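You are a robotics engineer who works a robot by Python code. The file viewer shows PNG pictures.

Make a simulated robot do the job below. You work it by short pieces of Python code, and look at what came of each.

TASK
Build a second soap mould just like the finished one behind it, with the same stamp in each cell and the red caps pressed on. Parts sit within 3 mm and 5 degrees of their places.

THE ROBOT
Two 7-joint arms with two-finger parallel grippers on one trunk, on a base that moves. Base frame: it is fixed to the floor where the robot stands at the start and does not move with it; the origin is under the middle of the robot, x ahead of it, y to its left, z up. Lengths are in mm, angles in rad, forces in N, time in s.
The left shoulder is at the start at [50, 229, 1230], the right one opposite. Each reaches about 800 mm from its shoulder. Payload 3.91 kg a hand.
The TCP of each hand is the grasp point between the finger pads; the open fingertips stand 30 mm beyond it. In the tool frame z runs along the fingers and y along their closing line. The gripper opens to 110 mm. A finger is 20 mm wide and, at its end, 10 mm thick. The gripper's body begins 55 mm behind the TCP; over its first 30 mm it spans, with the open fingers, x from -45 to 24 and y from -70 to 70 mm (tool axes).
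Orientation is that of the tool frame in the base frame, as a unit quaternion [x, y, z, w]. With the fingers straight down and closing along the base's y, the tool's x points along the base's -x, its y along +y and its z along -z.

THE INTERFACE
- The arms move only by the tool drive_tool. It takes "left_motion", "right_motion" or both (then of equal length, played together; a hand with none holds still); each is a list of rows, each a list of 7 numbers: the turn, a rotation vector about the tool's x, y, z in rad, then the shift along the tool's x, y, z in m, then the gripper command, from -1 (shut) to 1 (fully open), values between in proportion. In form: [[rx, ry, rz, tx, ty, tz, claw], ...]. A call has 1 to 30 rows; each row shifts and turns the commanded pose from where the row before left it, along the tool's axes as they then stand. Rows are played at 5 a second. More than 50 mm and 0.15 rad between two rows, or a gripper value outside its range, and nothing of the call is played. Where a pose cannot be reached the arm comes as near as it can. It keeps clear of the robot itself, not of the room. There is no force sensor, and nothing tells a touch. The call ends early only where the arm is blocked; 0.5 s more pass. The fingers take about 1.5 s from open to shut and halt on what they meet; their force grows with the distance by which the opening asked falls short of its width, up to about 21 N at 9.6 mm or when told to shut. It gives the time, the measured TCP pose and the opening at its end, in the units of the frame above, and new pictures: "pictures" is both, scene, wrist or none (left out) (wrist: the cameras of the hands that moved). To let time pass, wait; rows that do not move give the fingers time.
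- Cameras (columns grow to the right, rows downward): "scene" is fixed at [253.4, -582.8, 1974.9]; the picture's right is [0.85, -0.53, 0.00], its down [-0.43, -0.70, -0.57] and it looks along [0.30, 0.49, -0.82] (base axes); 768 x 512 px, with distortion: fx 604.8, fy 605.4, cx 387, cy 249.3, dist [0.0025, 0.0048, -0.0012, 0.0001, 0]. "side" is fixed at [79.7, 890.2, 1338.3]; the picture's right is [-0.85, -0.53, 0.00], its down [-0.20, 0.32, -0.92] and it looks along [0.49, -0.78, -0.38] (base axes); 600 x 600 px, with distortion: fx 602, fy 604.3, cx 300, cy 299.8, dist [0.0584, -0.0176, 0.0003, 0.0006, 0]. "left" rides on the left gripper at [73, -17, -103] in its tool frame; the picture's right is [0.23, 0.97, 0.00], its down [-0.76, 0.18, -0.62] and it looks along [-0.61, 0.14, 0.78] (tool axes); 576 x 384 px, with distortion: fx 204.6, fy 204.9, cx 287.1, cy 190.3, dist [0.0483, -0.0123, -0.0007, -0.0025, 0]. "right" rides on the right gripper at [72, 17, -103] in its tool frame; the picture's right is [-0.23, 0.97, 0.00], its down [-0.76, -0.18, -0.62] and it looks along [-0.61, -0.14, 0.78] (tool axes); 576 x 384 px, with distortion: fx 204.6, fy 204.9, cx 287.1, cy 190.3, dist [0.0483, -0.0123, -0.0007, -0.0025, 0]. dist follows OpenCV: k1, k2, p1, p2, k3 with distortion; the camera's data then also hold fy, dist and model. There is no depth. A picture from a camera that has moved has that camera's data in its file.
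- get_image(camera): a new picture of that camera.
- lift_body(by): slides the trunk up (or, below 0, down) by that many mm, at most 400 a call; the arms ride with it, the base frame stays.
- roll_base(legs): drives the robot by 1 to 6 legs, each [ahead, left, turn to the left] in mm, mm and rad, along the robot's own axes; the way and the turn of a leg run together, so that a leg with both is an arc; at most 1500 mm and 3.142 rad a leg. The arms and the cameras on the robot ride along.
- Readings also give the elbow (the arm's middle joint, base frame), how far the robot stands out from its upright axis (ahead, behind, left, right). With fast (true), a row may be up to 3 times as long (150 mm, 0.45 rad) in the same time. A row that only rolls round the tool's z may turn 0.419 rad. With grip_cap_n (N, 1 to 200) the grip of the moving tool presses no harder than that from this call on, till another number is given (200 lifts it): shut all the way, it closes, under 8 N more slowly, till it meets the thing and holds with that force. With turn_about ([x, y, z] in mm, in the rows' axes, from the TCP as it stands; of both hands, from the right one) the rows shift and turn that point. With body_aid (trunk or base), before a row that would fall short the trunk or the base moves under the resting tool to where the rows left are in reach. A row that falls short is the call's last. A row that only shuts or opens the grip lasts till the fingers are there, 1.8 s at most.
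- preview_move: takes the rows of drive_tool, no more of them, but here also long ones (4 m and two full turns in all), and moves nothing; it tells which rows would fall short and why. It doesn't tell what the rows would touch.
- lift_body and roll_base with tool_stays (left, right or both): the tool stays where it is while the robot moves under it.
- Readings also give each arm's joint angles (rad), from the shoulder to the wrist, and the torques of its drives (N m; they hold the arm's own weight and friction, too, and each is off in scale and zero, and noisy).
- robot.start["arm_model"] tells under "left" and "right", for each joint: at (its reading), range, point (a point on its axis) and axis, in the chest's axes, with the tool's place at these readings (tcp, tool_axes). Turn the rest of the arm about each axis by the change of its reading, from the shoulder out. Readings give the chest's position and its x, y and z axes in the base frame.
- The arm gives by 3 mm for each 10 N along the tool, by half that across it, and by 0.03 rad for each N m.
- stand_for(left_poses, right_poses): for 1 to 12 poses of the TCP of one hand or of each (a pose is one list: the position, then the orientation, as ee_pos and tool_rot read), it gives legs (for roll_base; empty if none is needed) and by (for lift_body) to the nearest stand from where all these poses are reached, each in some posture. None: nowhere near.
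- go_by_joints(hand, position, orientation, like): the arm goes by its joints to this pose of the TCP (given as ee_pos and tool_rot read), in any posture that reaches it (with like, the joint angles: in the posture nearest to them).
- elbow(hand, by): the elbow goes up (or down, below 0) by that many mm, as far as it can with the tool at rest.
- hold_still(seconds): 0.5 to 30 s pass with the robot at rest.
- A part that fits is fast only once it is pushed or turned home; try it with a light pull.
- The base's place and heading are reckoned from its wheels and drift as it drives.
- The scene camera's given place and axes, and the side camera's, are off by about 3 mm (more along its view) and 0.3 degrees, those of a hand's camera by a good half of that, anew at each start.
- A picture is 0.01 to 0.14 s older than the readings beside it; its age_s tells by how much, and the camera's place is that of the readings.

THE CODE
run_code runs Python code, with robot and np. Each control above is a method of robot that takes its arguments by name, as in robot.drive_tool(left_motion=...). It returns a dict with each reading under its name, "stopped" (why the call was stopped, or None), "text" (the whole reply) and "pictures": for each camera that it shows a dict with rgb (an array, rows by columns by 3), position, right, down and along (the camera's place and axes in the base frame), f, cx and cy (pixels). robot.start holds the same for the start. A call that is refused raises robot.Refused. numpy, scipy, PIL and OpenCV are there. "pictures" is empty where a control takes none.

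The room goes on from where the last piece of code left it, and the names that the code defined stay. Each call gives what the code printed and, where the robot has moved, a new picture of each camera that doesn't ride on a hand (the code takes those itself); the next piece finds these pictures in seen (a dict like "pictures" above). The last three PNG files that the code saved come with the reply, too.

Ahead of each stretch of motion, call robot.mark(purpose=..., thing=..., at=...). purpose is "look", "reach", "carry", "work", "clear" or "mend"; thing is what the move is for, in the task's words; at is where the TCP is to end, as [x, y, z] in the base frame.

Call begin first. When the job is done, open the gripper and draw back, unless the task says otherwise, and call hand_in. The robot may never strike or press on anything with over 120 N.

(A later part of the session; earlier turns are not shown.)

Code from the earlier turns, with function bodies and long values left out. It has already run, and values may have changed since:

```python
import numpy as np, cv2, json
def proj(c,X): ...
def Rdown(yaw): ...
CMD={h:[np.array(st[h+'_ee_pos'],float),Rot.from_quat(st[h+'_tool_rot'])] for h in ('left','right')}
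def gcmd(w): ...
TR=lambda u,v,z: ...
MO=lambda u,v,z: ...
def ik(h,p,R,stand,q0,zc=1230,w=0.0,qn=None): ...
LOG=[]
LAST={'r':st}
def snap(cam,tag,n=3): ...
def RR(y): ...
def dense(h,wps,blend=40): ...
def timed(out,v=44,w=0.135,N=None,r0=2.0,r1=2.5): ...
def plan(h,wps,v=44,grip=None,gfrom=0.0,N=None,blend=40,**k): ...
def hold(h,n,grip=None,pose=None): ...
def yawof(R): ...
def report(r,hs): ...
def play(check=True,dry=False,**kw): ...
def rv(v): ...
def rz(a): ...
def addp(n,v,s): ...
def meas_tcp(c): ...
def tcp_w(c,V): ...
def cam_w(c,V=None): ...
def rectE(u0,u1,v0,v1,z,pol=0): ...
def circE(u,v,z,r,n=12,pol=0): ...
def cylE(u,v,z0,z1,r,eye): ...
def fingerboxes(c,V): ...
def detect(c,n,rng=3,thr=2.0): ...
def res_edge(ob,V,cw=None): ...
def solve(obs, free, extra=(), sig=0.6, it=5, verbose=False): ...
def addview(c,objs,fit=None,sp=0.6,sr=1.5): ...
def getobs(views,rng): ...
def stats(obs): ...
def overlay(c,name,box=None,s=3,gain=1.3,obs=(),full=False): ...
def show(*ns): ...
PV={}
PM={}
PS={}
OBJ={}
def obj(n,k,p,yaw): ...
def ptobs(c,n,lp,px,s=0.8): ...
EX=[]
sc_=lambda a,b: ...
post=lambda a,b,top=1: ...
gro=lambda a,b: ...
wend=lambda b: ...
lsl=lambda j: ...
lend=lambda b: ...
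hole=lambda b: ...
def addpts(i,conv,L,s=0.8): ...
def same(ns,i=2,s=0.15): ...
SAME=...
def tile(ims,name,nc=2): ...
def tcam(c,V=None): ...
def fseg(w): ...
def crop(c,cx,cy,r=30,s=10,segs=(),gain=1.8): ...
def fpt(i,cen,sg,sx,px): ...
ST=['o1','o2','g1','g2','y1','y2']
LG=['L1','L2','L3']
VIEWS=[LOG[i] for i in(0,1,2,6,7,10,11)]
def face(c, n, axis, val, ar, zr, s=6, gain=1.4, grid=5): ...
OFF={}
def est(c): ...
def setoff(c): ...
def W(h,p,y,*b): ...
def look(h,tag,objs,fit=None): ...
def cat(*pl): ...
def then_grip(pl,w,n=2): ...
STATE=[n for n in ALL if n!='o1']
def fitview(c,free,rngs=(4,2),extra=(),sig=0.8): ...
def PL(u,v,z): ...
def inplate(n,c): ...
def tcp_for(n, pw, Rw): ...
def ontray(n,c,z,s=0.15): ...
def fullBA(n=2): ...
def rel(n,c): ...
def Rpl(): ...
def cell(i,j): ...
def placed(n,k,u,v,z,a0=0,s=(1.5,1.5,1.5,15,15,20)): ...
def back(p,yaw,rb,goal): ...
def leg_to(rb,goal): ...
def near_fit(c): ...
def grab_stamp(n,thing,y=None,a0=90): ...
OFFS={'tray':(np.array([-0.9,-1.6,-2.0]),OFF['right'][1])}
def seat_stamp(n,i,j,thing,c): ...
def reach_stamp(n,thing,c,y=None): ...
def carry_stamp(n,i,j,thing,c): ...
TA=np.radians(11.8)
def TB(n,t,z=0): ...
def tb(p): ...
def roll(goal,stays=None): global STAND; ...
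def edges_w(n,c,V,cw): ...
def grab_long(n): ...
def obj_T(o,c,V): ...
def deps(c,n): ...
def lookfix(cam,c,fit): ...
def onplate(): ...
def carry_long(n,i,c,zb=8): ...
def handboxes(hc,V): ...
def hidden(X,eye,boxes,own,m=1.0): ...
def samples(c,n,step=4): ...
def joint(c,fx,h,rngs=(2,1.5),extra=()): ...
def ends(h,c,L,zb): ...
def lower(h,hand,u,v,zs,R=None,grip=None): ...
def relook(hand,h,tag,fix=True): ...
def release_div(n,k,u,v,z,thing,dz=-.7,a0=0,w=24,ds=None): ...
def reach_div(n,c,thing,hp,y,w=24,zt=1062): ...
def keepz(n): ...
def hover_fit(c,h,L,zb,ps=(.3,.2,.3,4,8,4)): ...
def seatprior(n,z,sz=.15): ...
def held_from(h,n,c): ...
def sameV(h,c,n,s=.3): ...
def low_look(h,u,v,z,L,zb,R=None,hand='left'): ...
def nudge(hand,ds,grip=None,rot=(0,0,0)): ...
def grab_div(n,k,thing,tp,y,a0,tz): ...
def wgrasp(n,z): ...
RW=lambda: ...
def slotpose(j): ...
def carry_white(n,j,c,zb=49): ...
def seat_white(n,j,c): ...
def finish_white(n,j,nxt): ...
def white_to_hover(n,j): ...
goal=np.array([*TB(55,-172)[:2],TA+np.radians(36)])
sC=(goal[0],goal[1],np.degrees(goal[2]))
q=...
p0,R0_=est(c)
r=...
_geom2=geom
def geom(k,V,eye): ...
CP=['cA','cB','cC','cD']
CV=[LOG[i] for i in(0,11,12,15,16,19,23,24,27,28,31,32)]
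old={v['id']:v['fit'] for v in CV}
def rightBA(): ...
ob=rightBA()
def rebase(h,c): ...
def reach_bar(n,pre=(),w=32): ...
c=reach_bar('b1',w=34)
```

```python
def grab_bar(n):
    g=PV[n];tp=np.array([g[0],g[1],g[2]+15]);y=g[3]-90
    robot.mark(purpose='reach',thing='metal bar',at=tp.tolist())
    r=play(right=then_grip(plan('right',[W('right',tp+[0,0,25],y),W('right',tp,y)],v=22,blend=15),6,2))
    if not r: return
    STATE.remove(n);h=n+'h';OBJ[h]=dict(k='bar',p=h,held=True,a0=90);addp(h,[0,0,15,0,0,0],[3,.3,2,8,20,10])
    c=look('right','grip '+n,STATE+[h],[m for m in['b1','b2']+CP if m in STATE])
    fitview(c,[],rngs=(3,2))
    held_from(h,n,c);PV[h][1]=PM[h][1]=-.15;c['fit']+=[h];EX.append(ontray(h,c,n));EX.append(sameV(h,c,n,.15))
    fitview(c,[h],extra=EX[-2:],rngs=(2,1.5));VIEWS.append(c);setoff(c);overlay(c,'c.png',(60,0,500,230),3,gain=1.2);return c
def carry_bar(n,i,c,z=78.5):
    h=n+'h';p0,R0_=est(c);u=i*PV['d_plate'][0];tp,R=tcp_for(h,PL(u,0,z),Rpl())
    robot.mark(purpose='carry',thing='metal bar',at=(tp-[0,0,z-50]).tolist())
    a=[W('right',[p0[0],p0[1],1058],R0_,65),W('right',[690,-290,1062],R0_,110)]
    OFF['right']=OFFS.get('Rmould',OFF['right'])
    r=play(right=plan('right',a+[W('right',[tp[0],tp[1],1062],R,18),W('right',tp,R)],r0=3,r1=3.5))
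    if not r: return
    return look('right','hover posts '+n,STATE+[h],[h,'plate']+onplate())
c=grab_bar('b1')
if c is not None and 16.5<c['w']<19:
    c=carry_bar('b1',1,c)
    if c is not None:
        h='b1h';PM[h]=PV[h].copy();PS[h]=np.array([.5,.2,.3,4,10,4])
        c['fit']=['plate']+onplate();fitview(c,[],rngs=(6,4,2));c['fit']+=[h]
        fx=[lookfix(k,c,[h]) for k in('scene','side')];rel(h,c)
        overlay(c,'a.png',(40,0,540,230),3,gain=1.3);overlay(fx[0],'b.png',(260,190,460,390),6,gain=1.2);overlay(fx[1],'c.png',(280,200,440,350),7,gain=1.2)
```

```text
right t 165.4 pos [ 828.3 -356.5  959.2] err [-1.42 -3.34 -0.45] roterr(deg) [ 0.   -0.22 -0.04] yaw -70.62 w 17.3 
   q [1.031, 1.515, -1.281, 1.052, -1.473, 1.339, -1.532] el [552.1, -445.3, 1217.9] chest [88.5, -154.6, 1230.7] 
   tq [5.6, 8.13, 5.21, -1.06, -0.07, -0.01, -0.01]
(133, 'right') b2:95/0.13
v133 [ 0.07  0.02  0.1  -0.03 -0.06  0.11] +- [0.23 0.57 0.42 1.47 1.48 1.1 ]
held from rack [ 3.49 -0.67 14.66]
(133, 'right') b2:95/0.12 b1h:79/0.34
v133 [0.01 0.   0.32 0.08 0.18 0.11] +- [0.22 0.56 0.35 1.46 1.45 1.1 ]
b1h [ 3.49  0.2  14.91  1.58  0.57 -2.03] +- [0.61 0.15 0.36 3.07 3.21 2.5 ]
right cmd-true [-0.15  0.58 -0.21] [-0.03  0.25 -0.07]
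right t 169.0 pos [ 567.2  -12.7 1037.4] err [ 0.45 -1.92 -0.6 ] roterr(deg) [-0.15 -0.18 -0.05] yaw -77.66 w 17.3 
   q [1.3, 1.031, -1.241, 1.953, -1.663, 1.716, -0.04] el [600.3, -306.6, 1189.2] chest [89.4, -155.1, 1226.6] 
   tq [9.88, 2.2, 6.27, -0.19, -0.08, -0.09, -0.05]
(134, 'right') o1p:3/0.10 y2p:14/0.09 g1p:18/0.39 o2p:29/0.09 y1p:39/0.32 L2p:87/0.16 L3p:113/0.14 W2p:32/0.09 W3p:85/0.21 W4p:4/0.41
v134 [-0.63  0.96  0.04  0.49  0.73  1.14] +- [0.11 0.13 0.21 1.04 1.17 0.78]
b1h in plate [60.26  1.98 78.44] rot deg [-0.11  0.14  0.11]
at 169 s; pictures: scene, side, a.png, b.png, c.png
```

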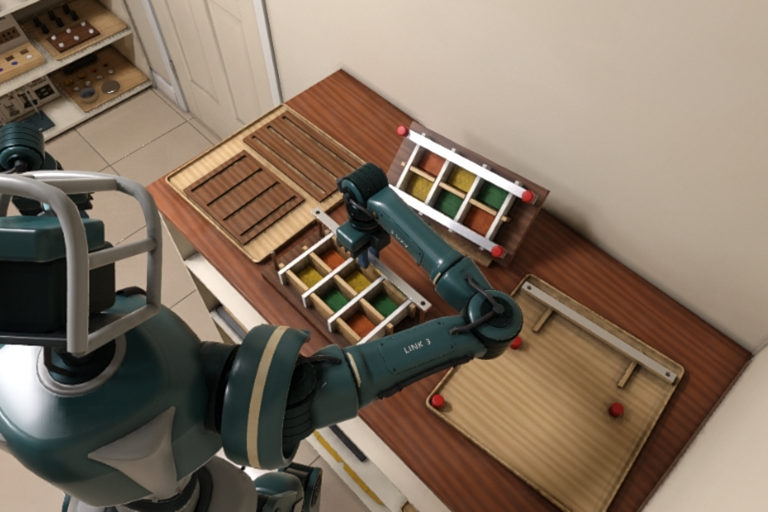

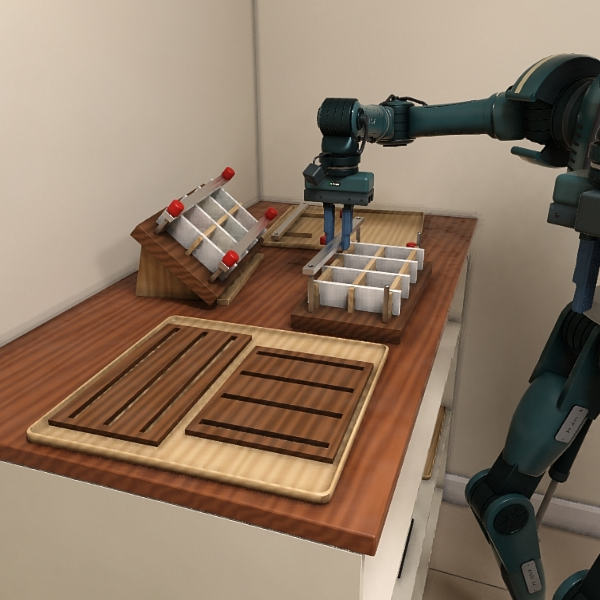

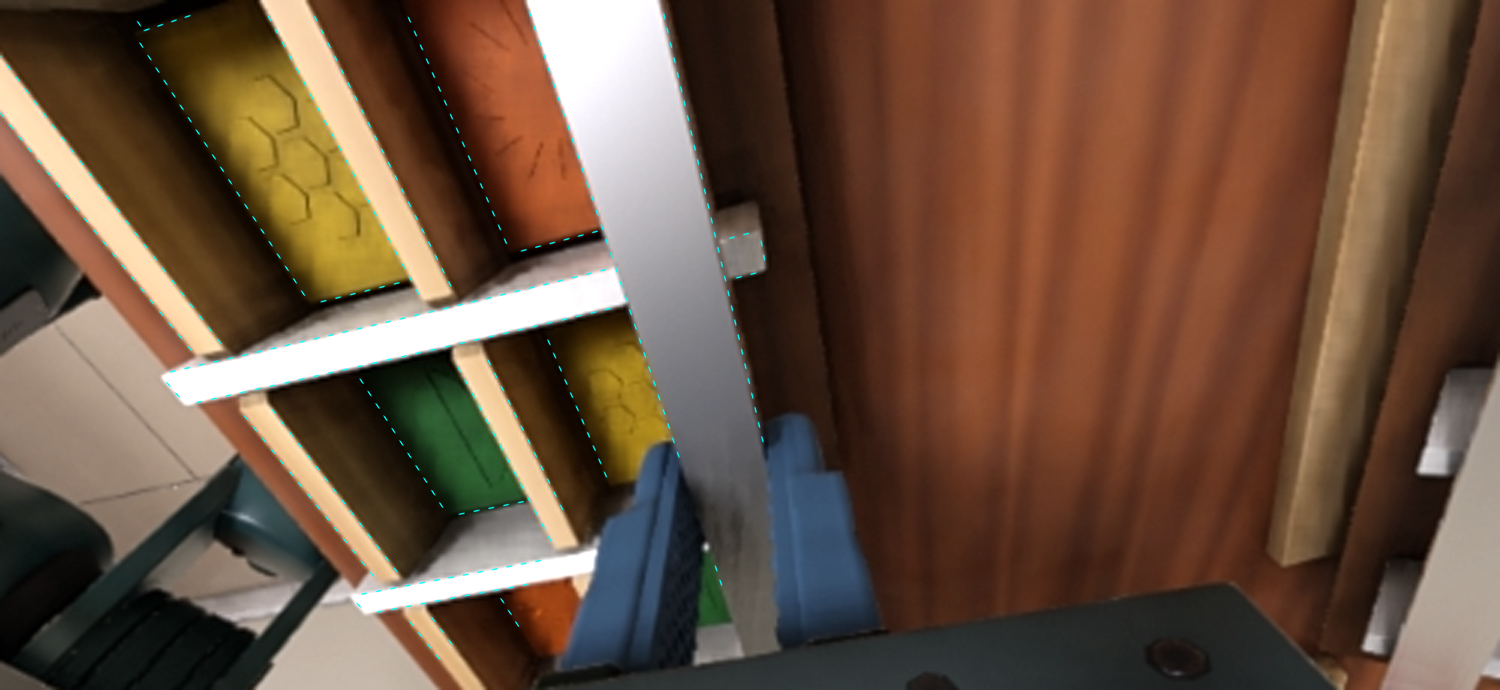

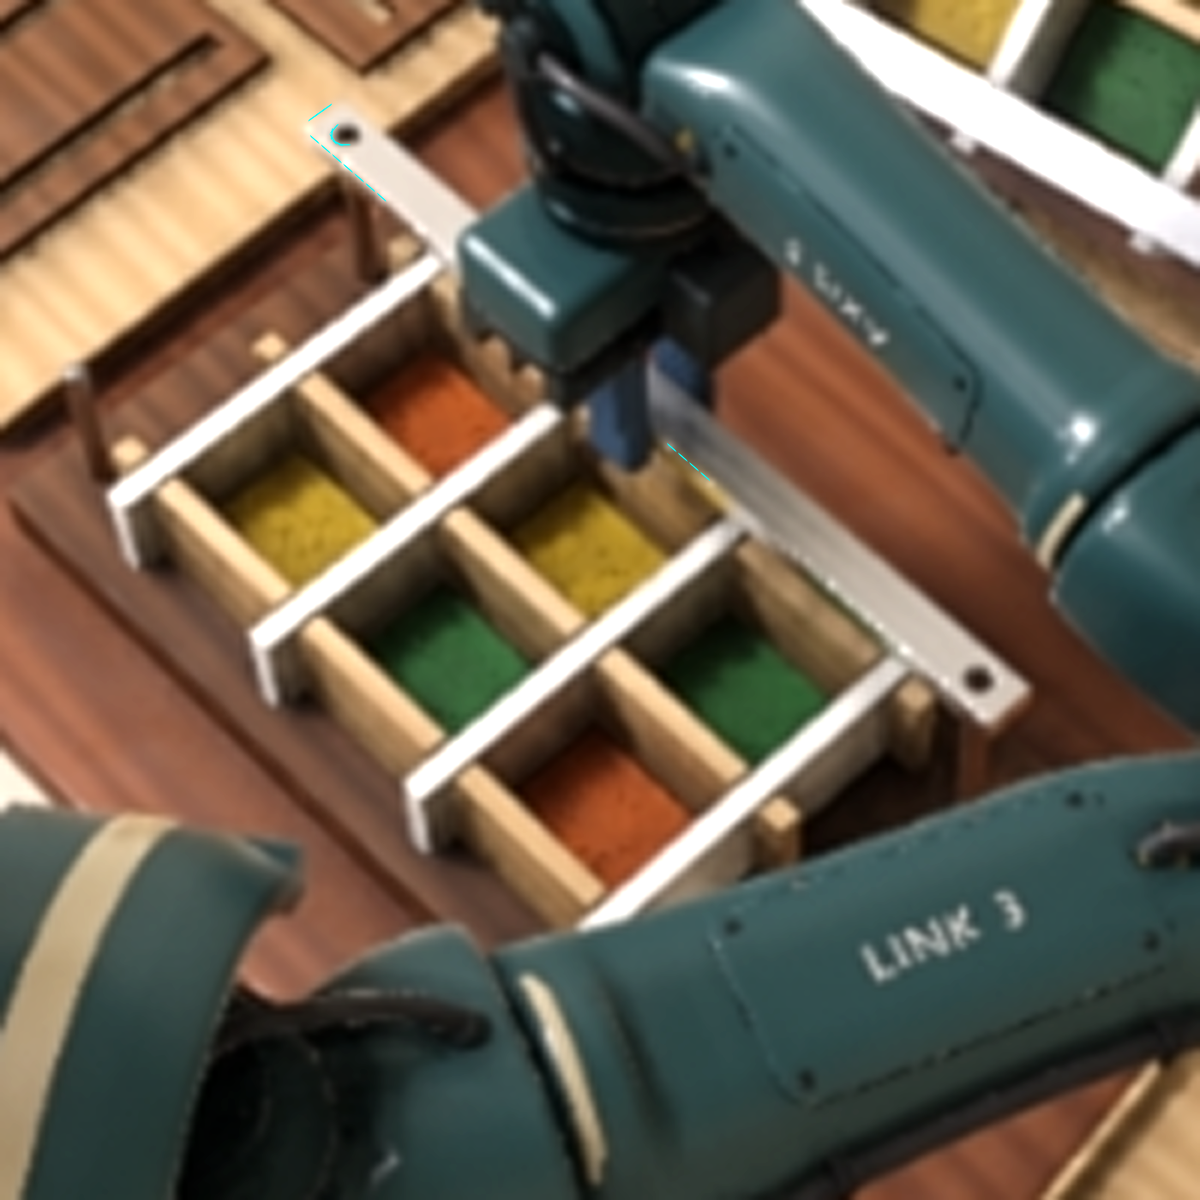

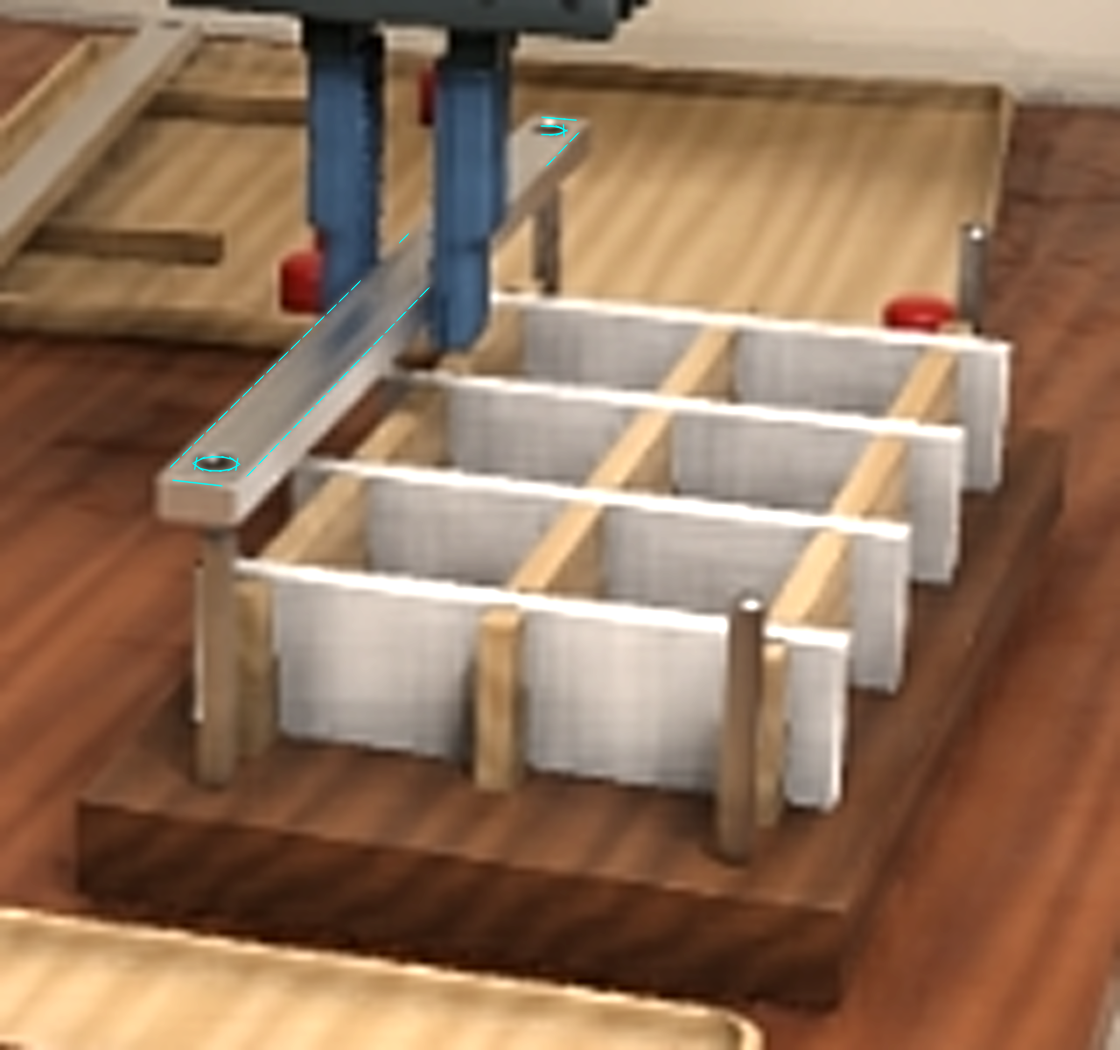

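```python
import inspect
print(c['id'],c['tag'],c['fit'],[ (f['cam'],f['fit']) for f in fx])
print(PV['d_bar'],PV['d_plate'],PV.get('d_cap'))
p,R=joint(c,fx,'b1h')
ends('b1h',c,2*PV['d_bar'][3],-10)
overlay(c,'a.png',(0,0,576,384),2)
overlay(fx[0],'b.png',(260,190,440,320),6)
overlay(fx[1],'c.png',(280,200,440,300),7)
```

```text
134 hover posts b1 ['plate', 'o1p', 'g2p', 'y2p', 'g1p', 'o2p', 'y1p', 'L1p', 'L2p', 'L3p', 'W1p', 'W2p', 'W3p', 'W4p', 'b1h'] [('scene', ['b1h']), ('side', ['b1h'])]
[ 17.84 319.2   10.   146.51   4.62] [ 59.98 254.68   9.5   73.9   59.97  45.93 146.46  61.43   3.92] [10.82 20.23  2.1 ]
(134, 'right') o1p:3/0.12 y2p:14/0.11 g1p:18/0.41 o2p:29/0.12 y1p:39/0.32 L2p:87/0.15 L3p:113/0.13 W2p:32/0.09 W3p:85/0.22 W4p:4/0.57 b1h:78/0.26
(135, 'scene') b1h:19/0.44
(136, 'side') b1h:62/0.14
v134 [-0.57  0.96  0.15  0.8   0.66  0.96] +- [0.1  0.12 0.19 1.04 1.11 0.77]
b1h [ 3.36  0.   14.96  0.73 -0.7  -0.33] +- [0.41 0.09 0.21 3.95 2.13 1.61]
b1h in plate [60.13  1.85 78.5 ] rot deg [-0.16  0.08  0.01]
right cmd-true [-0.1  -1.46 -0.26] [ 0.12  0.15 -0.17]
   bottom ends [ 60.1  148.32  68.08] [  60.13 -144.69   68.92]
at 169 s; pictures: a.png, b.png, c.png
```

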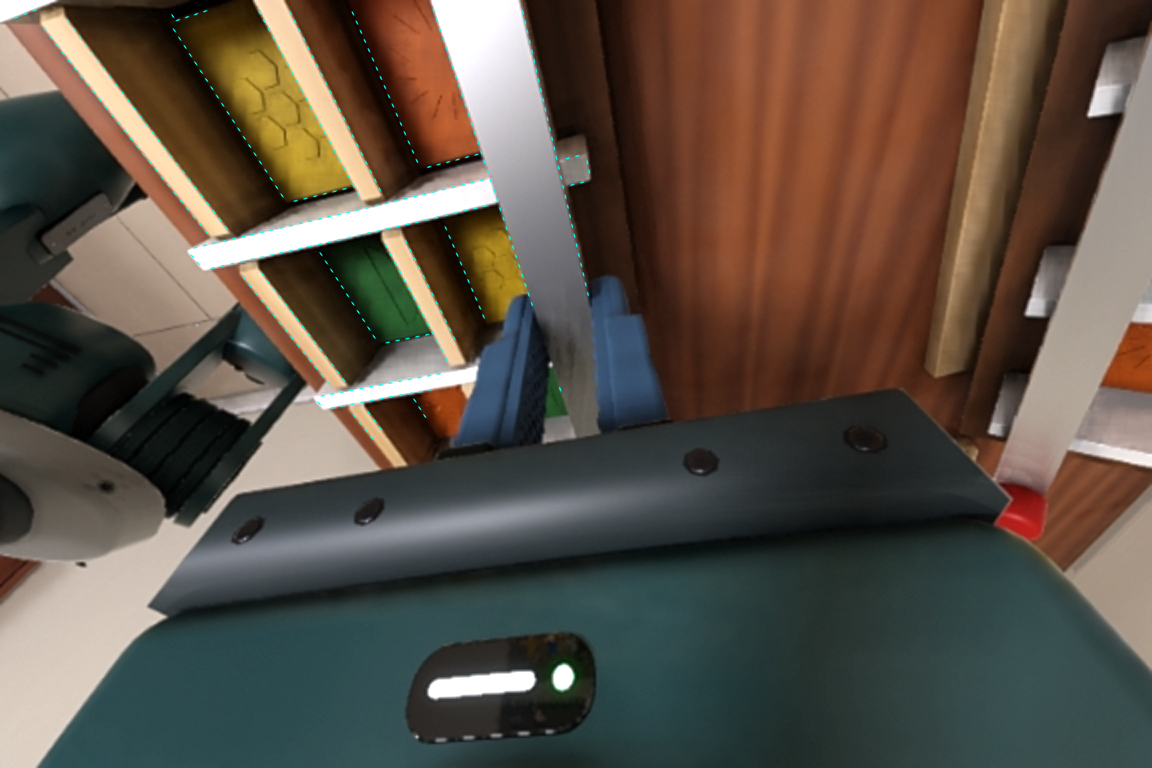

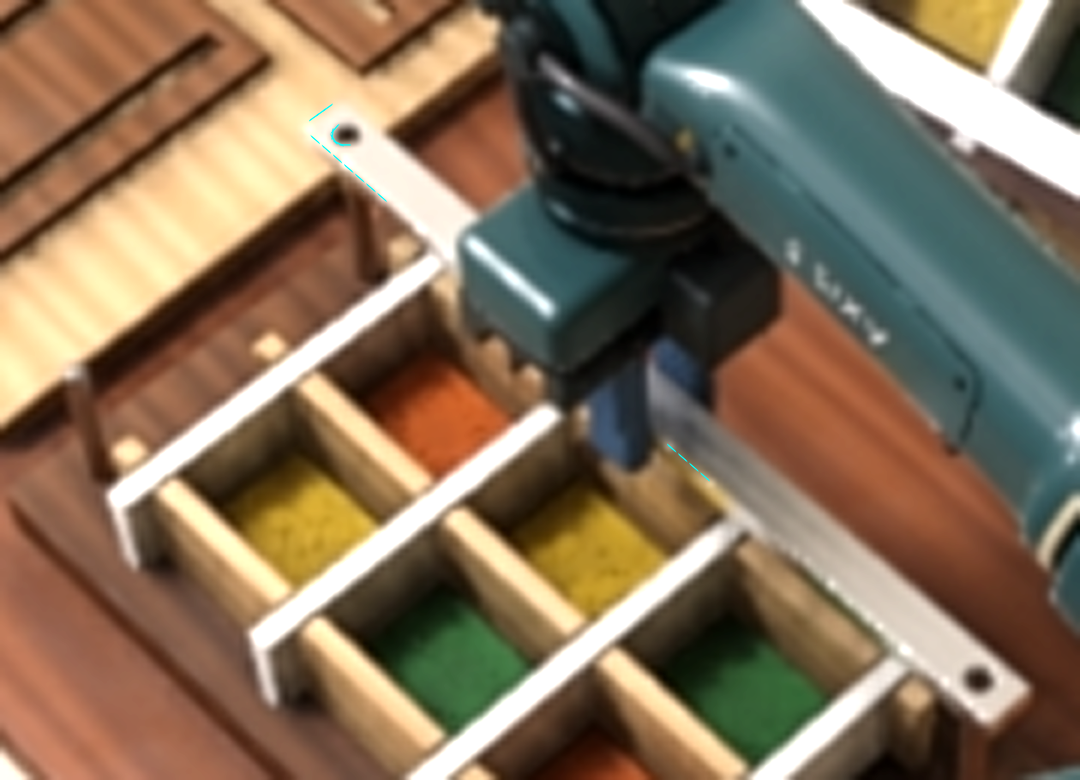

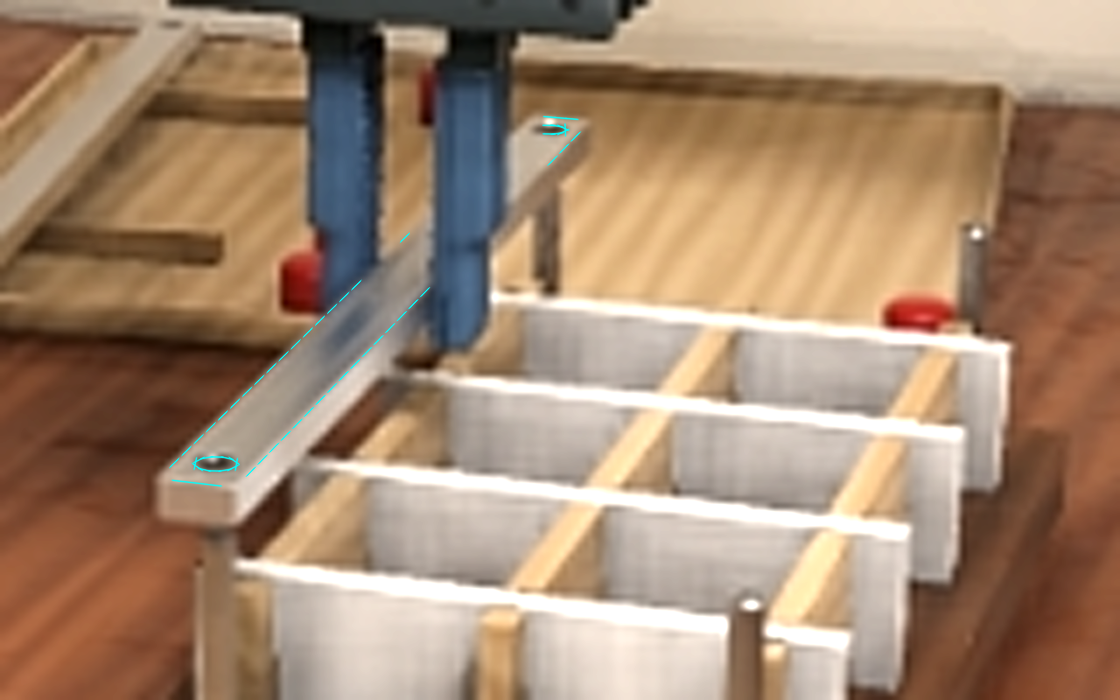

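```python
print(fx[0].keys())
import cv2
def holecent(f,px,r=3.6):
    im=f['rgb'].astype(float).mean(2) if 'rgb' in f else None
    x,y=px
    for it in range(4):
        s=8;g=np.arange(-r*s,r*s+1)/s;X,Y=np.meshgrid(g,g)
        v=cv2.remap(im.astype(np.float32),(x+X).astype(np.float32),(y+Y).astype(np.float32),cv2.INTER_LINEAR)
        m=X**2+Y**2<r*r;bg=np.median(v[m&(X**2+Y**2>(r-.6)**2)])
        w=np.clip(bg-v-0.3*(bg-v[m].min()),0,None)*m
        x+=(w*X).sum()/w.sum();y+=(w*Y).sum()/w.sum()
    return np.array([x,y])
for b in(1,-1):
    p,R=obj_T(OBJ['b1h'],fx[0],PV);q=proj(cam_w(fx[0],PV),p+R@hole(b)(PV))[0];m=holecent(fx[0],q);print(b,q,m,m-q)
    q2=proj(cam_w(fx[0],PV),p+R@(hole(b)(PV)+[0,1,0]))[0];q3=proj(cam_w(fx[0],PV),p+R@(hole(b)(PV)+[1,0,0]))[0];print('  per mm v',q2-q,'per mm u',q3-q, np.linalg.solve(np.c_[q3-q,q2-q],m-q))
# the posts' tips near side as a reference
for i,j in[(-1,1),(-1,-1)]:
    print(proj(cam_w(fx[0],PV),PL(i*59.97,j*146.46,61.4))[0])
```

```text
dict_keys(['position', 'right', 'down', 'along', 'f', 'cx', 'cy', 'fy', 'dist', 'model', 'age_s', 'rgb', 'cam', 'tag', 'stand', 'read', 'id', 'objs', 'fit', 'hand'])
1 [317.19 211.87] [317.35 212.03] [0.16 0.16]
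  per mm v [-0.32 -0.28] per mm u [ 0.38 -0.27] [-0.03 -0.53]
-1 [422.18 302.13] [422.56 302.88] [0.38 0.74]
  per mm v [-0.4  -0.34] per mm u [ 0.38 -0.33] [-0.63 -1.56]
[271.88 251.27]
[375.17 349.18]
at 169 s; pictures: none, as the robot has not moved
```

```python
f0=fx[0]
ft=f0['fit'];f0['fit']=['W1p','W2p','W3p','W4p','L1p','L2p','L3p','plate']
ob=getobs([f0],1.5);stats(ob)
print(type(ob),len(ob),type(ob[0]));o=ob[0]
try: print({k:(np.shape(v) if hasattr(v,'shape') else (v if not isinstance(v,dict) else '...')) for k,v in o.items()})
except Exception as e: print([np.shape(v) if hasattr(v,'shape') else type(v) for v in o])
print([k for k in PV if not k.startswith('v')])
overlay(f0,'a.png',(255,190,440,370),6)
f0['fit']=ft
```

```text
(135, 'scene') W2p:25/0.12 W3p:34/0.16 W4p:39/0.15 L1p:3/0.45 L2p:45/0.16 L3p:41/0.21 plate:20/0.28
<class 'list'> 7 <class 'dict'>
{'c': '...', 'n': 'W2p', 'idx': (25,), 'fr': (25,), 'q': (25, 2), 'nn': (25, 2), 'w': (25,)}
['he_left', 'he_right', 'scene', 'side', 'stand1', 'stand0', 'd_plate', 'd_stamp', 'd_bar', 'd_cap', 'd_long', 'd_white', 'plate', 'o1', 'o2', 'g1', 'g2', 'y1', 'y2', 'b1', 'b2', 'cA', 'cB', 'cC', 'cD', 'L1', 'L2', 'L3', 'W1', 'W2', 'W3', 'W4', 'd_fing', 'fing', 'o1h', 'o1p', 'stand2', 'g2h', 'g2p', 'y2h', 'y2p', 'g1h', 'g1p', 'o2h', 'o2p', 'y1h', 'y1p', 'stand3', 'L1h', 'L1p', 'L2h', 'L2p', 'L3h', 'L3p', 'W1h', 'W1p', 'W2h', 'W2p', 'W3h', 'W3p', 'W4h', 'W4p', 'stand4', 'b1h']
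at 169 s; pictures: a.png
```

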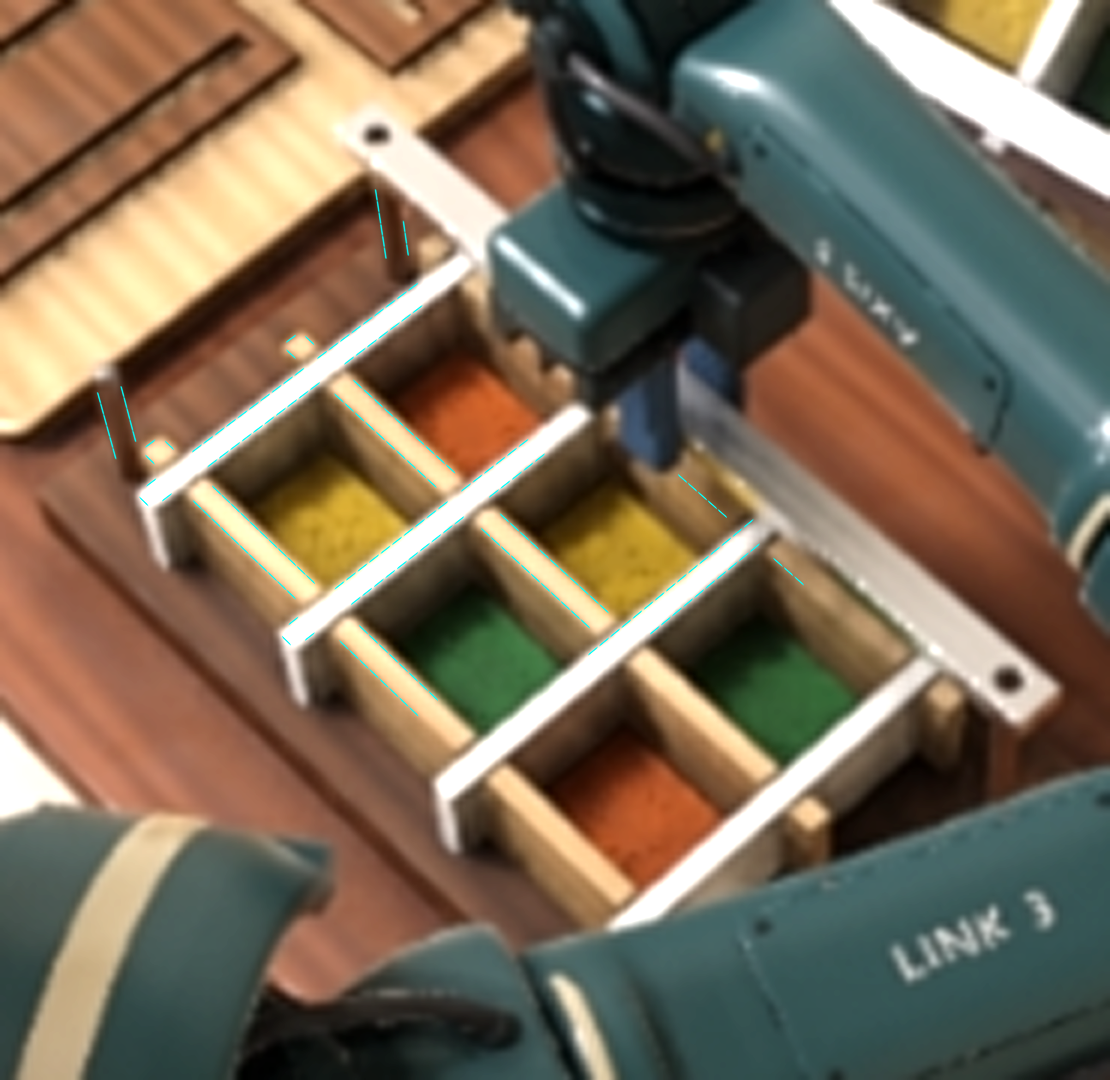

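```python
def prof(f,n,p0,d,ts,ws,wd):
    p,R=obj_T(OBJ[n],f,PV);im=f['rgb'].astype(np.float32);out=[]
    for t in ts:
        P=np.array([p+R@(np.array(p0)+t*np.array(d)+w*np.array(wd)) for w in ws]);q=proj(cam_w(f,PV),P).astype(np.float32)
        out.append(cv2.remap(im,q[None,:,0],q[None,:,1],cv2.INTER_CUBIC)[0].mean(0))
    return np.array(out)
ts=np.arange(-6,6.1,1)
np.set_printoptions(linewidth=200)
for f in fx:
  for b in(1,-1):
    a=prof(f,'b1h',[0,b*159.6,0],[0,b,0],ts,[-5,-2.5,0,2.5,5],[1,0,0]);print(f['cam'],b,'\n',a.T.round(0))
for b in(1,-1):
    a=prof(fx[0],'b1h',[0,b*146.5,0],[0,1,0],np.arange(-8,8.1,1),[-1,0,1],[1,0,0]);print('hole',b,a.mean(1).round(0))
    a=prof(fx[0],'b1h',[0,b*146.5,0],[1,0,0],np.arange(-8,8.1,1),[-1,0,1],[0,1,0]);print('hole u',b,a.mean(1).round(0))
```

```text
scene 1 
 [[206. 207. 208. 209. 209. 208. 208. 210. 211. 213. 214. 214. 213.]
 [193. 193. 192. 190. 187. 183. 179. 177. 176. 176. 176. 175. 175.]
 [180. 178. 175. 170. 163. 154. 146. 140. 136. 133. 132. 131. 130.]]
scene -1 
 [[171. 178. 179. 179. 181. 181. 174. 155. 124. 102.  84.  69.  60.]
 [161. 168. 168. 168. 168. 166. 157. 134.  99.  74.  54.  39.  31.]
 [151. 158. 157. 157. 157. 154. 144. 120.  83.  57.  38.  24.  18.]]
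side 1 
 [[137. 140. 144. 149. 152. 151. 146. 141. 135. 132. 130. 131. 132.]
 [124. 127. 130. 134. 135. 133. 128. 121. 114. 109. 106. 106. 107.]
 [112. 114. 117. 119. 120. 117. 111. 104.  97.  91.  88.  87.  88.]]
side -1 
 [[160. 164. 162. 158. 151. 142. 134. 126. 119. 113. 109. 107. 106.]
 [144. 147. 145. 139. 132. 123. 114. 105.  97.  90.  85.  82.  81.]
 [127. 129. 126. 120. 111. 101.  91.  81.  72.  65.  59.  55.  53.]]
hole 1 [191. 181. 160. 132. 100.  70.  46.  30.  29.  41.  66. 100. 135. 165. 186. 194. 194.]
hole u 1 [199. 197. 182. 152. 115.  77.  49.  35.  30.  36.  57.  88. 125. 160. 185. 193. 189.]
hole -1 [164. 144. 108.  70.  42.  28.  26.  26.  35.  53.  77. 110. 141. 161. 167. 167. 165.]
hole u -1 [176. 173. 155. 125.  87.  58.  39.  33.  36.  45.  62.  88. 121. 153. 172. 167. 140.]
at 169 s; pictures: none, as the robot has not moved
```

```python
def holeobs(f,h,s=.22):
    E=[]
    for b in(1,-1):
        p,R=obj_T(OBJ[h],f,PV);q=proj(cam_w(f,PV),p+R@hole(b)(PV))[0];m=holecent(f,q);print(' hole',b,m-q);E.append(ptobs(f,h,hole(b),m,s))
    return E
def endobs(f,h,b,t,s=.6):
    p,R=obj_T(OBJ[h],f,PV);q=proj(cam_w(f,PV),p+R@np.array([0,b*(159.6+t),0]))[0];q1=proj(cam_w(f,PV),p+R@np.array([1,b*(159.6+t),0]))[0]
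    q2=proj(cam_w(f,PV),p+R@np.array([0,b*(160.6+t),0]))[0]
    n=np.array([-(q1-q)[1],(q1-q)[0]]);n/=abs(n@(q2-q))
    def g(V):
        p,R=obj_T(OBJ[h],f,V);return np.array([(proj(cam_w(f,V),p+R@np.array([0,b*159.6,0]))[0]-q)@n/s])
    return g,deps(f,h)
E=holeobs(fx[0],'b1h')+[endobs(fx[0],'b1h',1,-1.4),endobs(fx[0],'b1h',-1,1.4)]
p,R=joint(c,fx,'b1h',extra=E);ends('b1h',c,2*PV['d_bar'][3],-10)
print([e[0](PV) for e in E])
overlay(fx[1],'c.png',(295,205,380,295),12)
```

```text
hole 1 [0.16 0.16]
 hole -1 [0.38 0.74]
(134, 'right') o1p:3/0.11 y2p:14/0.09 g1p:18/0.39 o2p:29/0.12 y1p:39/0.33 L2p:87/0.16 L3p:113/0.13 W2p:32/0.09 W3p:85/0.23 W4p:4/0.51 b1h:76/0.26
(135, 'scene') b1h:18/0.39
(136, 'side') b1h:60/0.20
v134 [-0.59  0.89  0.03  1.02  1.09  0.67] +- [0.1  0.12 0.18 1.03 1.09 0.75]
b1h [ 2.56 -0.02 15.07  0.8   0.32 -0.04] +- [0.24 0.09 0.21 3.96 1.94 1.38]
b1h in plate [60.07  0.99 78.27] rot deg [-0.09  0.11 -0.03]
right cmd-true [-0.08 -1.38 -0.14] [ 0.11  0.12 -0.16]
   bottom ends [ 60.12 147.48  68.05] [  59.98 -145.53   68.5 ]
[array([0.57, 0.39]), array([-0.49, -1.3 ]), array([-0.89]), array([-0.65])]
at 169 s; pictures: c.png
```

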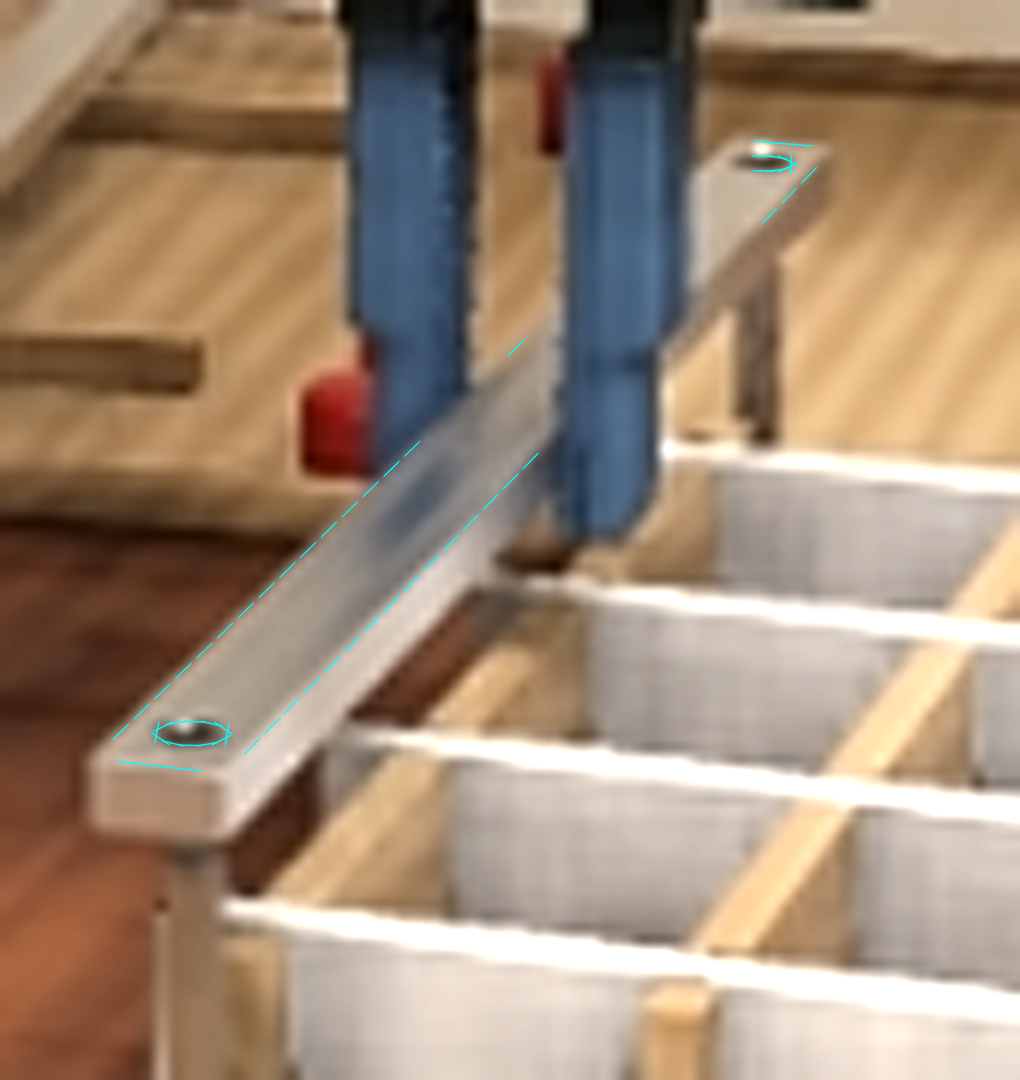

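```python
OFFS['Rmould']=OFF['right']
robot.mark(purpose='carry',thing='metal bar',at=tcp_for('b1h',PL(59.97,0,50),Rpl())[0].tolist())
r=lower('b1h','right',59.97,-0.15,[75,71,66])
c=look('right','b1 entering',STATE+['b1h'],['b1h','plate']+onplate());fitview(c,[],rngs=(3,))
fx=[lookfix(k,c,['b1h']) for k in('scene','side')]
joint(c,fx,'b1h');ends('b1h',c,2*PV['d_bar'][3],-10)
overlay(fx[0],'b.png',(260,190,440,320),6)
overlay(fx[1],'c.png',(295,205,380,295),12)
```

```text
right t 169.9 pos [ 566.5  -13.4 1025.8] err [-0.38 -1.46  0.07] roterr(deg) [-0.26 -0.09 -0.08] yaw -77.66 w 17.3 
   q [1.276, 1.038, -1.251, 1.962, -1.684, 1.688, -0.042] el [598.8, -310.8, 1181.7] chest [89.7, -154.9, 1226.6] 
   tq [9.73, 2.1, 5.94, 0.45, 0.1, 0.36, -0.01]
(137, 'right') b1h:76/0.23 o1p:2/0.11 y2p:14/0.21 g1p:21/0.16 o2p:31/0.20 y1p:39/0.27 L2p:92/0.16 L3p:121/0.14 W2p:34/0.08 W3p:94/0.15
v137 [-0.42 -0.19 -0.05  1.54  0.35  1.6 ] +- [0.1  0.11 0.22 1.02 1.13 0.79]
(137, 'right') b1h:78/0.28 o1p:2/0.07 y2p:14/0.26 g1p:19/0.17 o2p:30/0.28 y1p:39/0.21 L2p:91/0.16 L3p:120/0.13 W2p:34/0.09 W3p:94/0.11
(138, 'scene') b1h:18/0.48
(139, 'side') b1h:60/0.21
v137 [-0.33 -0.14  0.22  2.08 -0.38  1.37] +- [0.1  0.11 0.19 1.01 1.06 0.77]
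b1h [ 3.1   0.02 14.74  0.65 -1.51 -0.56] +- [0.41 0.1  0.22 3.96 2.21 1.63]
b1h in plate [59.13  0.18 66.99] rot deg [-0.16 -0.01  0.04]
right cmd-true [ 0.73 -1.01 -0.81] [ 0.16  0.14 -0.16]
   bottom ends [ 59.04 146.66  56.59] [  59.23 -146.35   57.39]
at 170 s; pictures: scene, side, b.png, c.png
```

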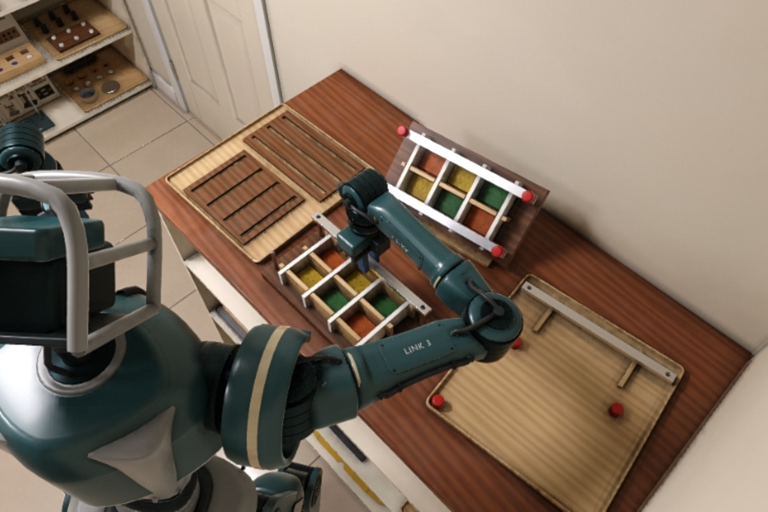

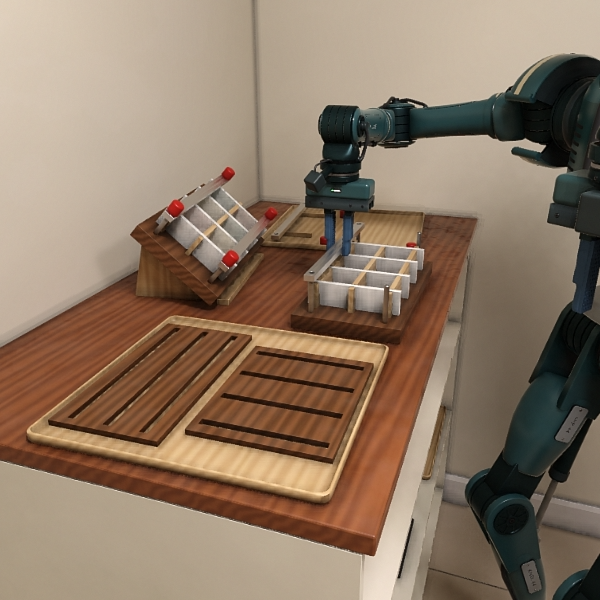

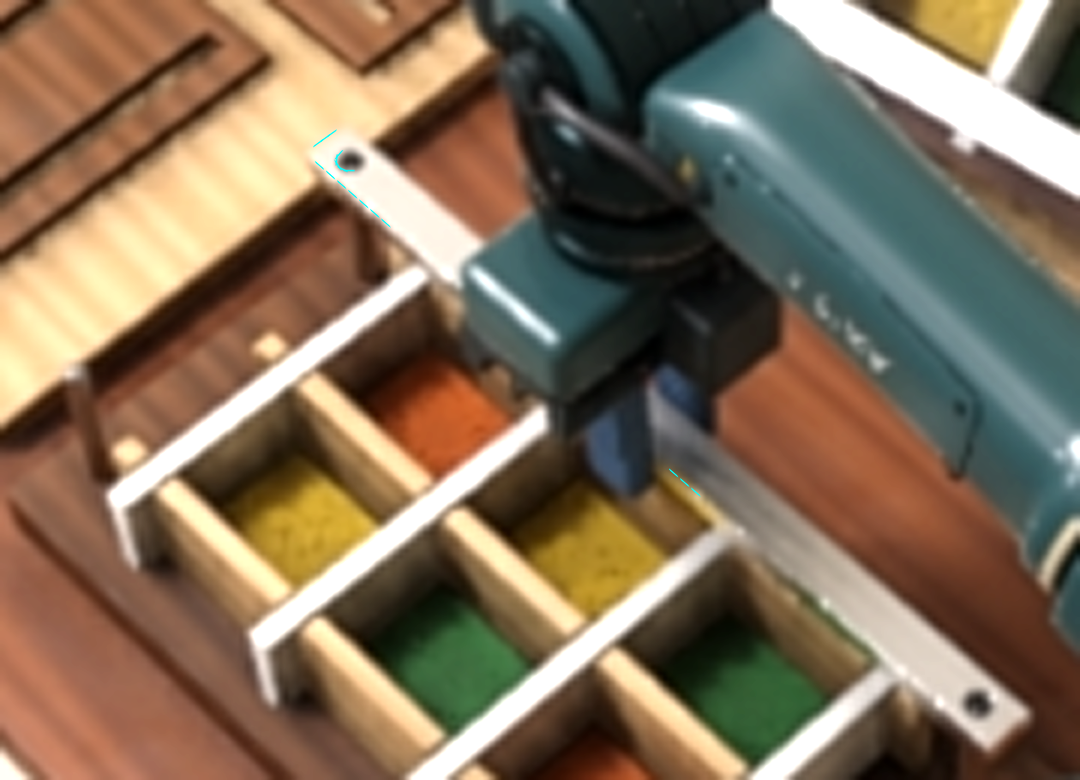

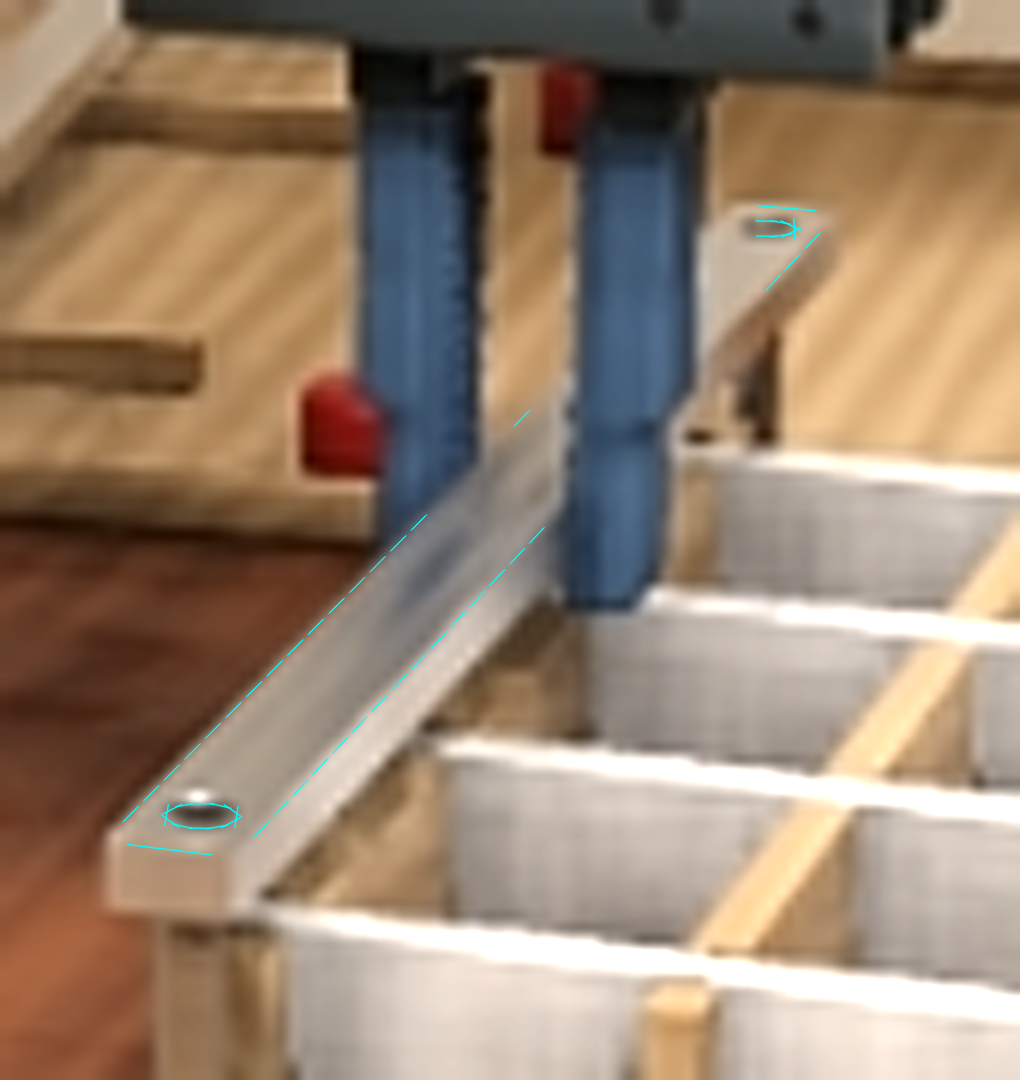

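```python
r=lower('b1h','right',59.9,0,[60,53,50.0])
c=look('right','b1 down',STATE+['b1h'],['b1h','plate']+onplate());fitview(c,[],rngs=(3,))
fx=[lookfix(k,c,['b1h']) for k in('scene','side')]
joint(c,fx,'b1h');ends('b1h',c,2*PV['d_bar'][3],-10)
overlay(fx[0],'b.png',(260,190,440,335),6)
overlay(fx[1],'c.png',(295,215,380,305),12)
```

```text
right t 170.9 pos [ 565.5  -13.8 1009.2] err [-2.17 -1.81  0.47] roterr(deg) [-0.09 -0.1  -0.04] yaw -77.66 w 17.3 
   q [1.241, 1.044, -1.264, 1.96, -1.714, 1.648, -0.049] el [594.1, -313.9, 1178.8] chest [89.0, -154.7, 1226.7] 
   tq [8.63, 2.96, 4.77, -0.07, -0.1, 0.65, 0.0]
(140, 'right') b1h:78/0.30 y2p:13/0.13 g1p:20/0.24 o2p:34/0.43 y1p:41/0.11 L2p:98/0.19 L3p:100/0.18 W2p:32/0.10 W3p:104/0.15
v140 [-0.17  0.22  0.16  1.07  0.26  1.94] +- [0.1  0.1  0.2  1.01 1.07 0.76]
(140, 'right') b1h:78/0.29 y2p:12/0.10 g1p:20/0.25 o2p:32/0.47 y1p:40/0.09 L2p:98/0.21 L3p:101/0.16 W2p:32/0.08 W3p:102/0.14
(141, 'scene') b1h:10/0.55
(142, 'side') b1h:36/0.26
v140 [-0.09  0.26  0.33  1.47 -0.16  1.8 ] +- [0.09 0.09 0.18 1.   1.03 0.75]
b1h [ 3.42  0.05 14.86  0.81 -0.31 -1.26] +- [0.47 0.1  0.25 3.96 3.44 1.72]
b1h in plate [59.14  0.47 50.72] rot deg [0.25 0.01 0.09]
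right cmd-true [ 1.52 -0.94 -1.63] [-0.02  0.1  -0.21]
   bottom ends [ 58.92 147.02  41.36] [  59.36 -145.99   40.09]
at 171 s; pictures: scene, side, b.png, c.png
```

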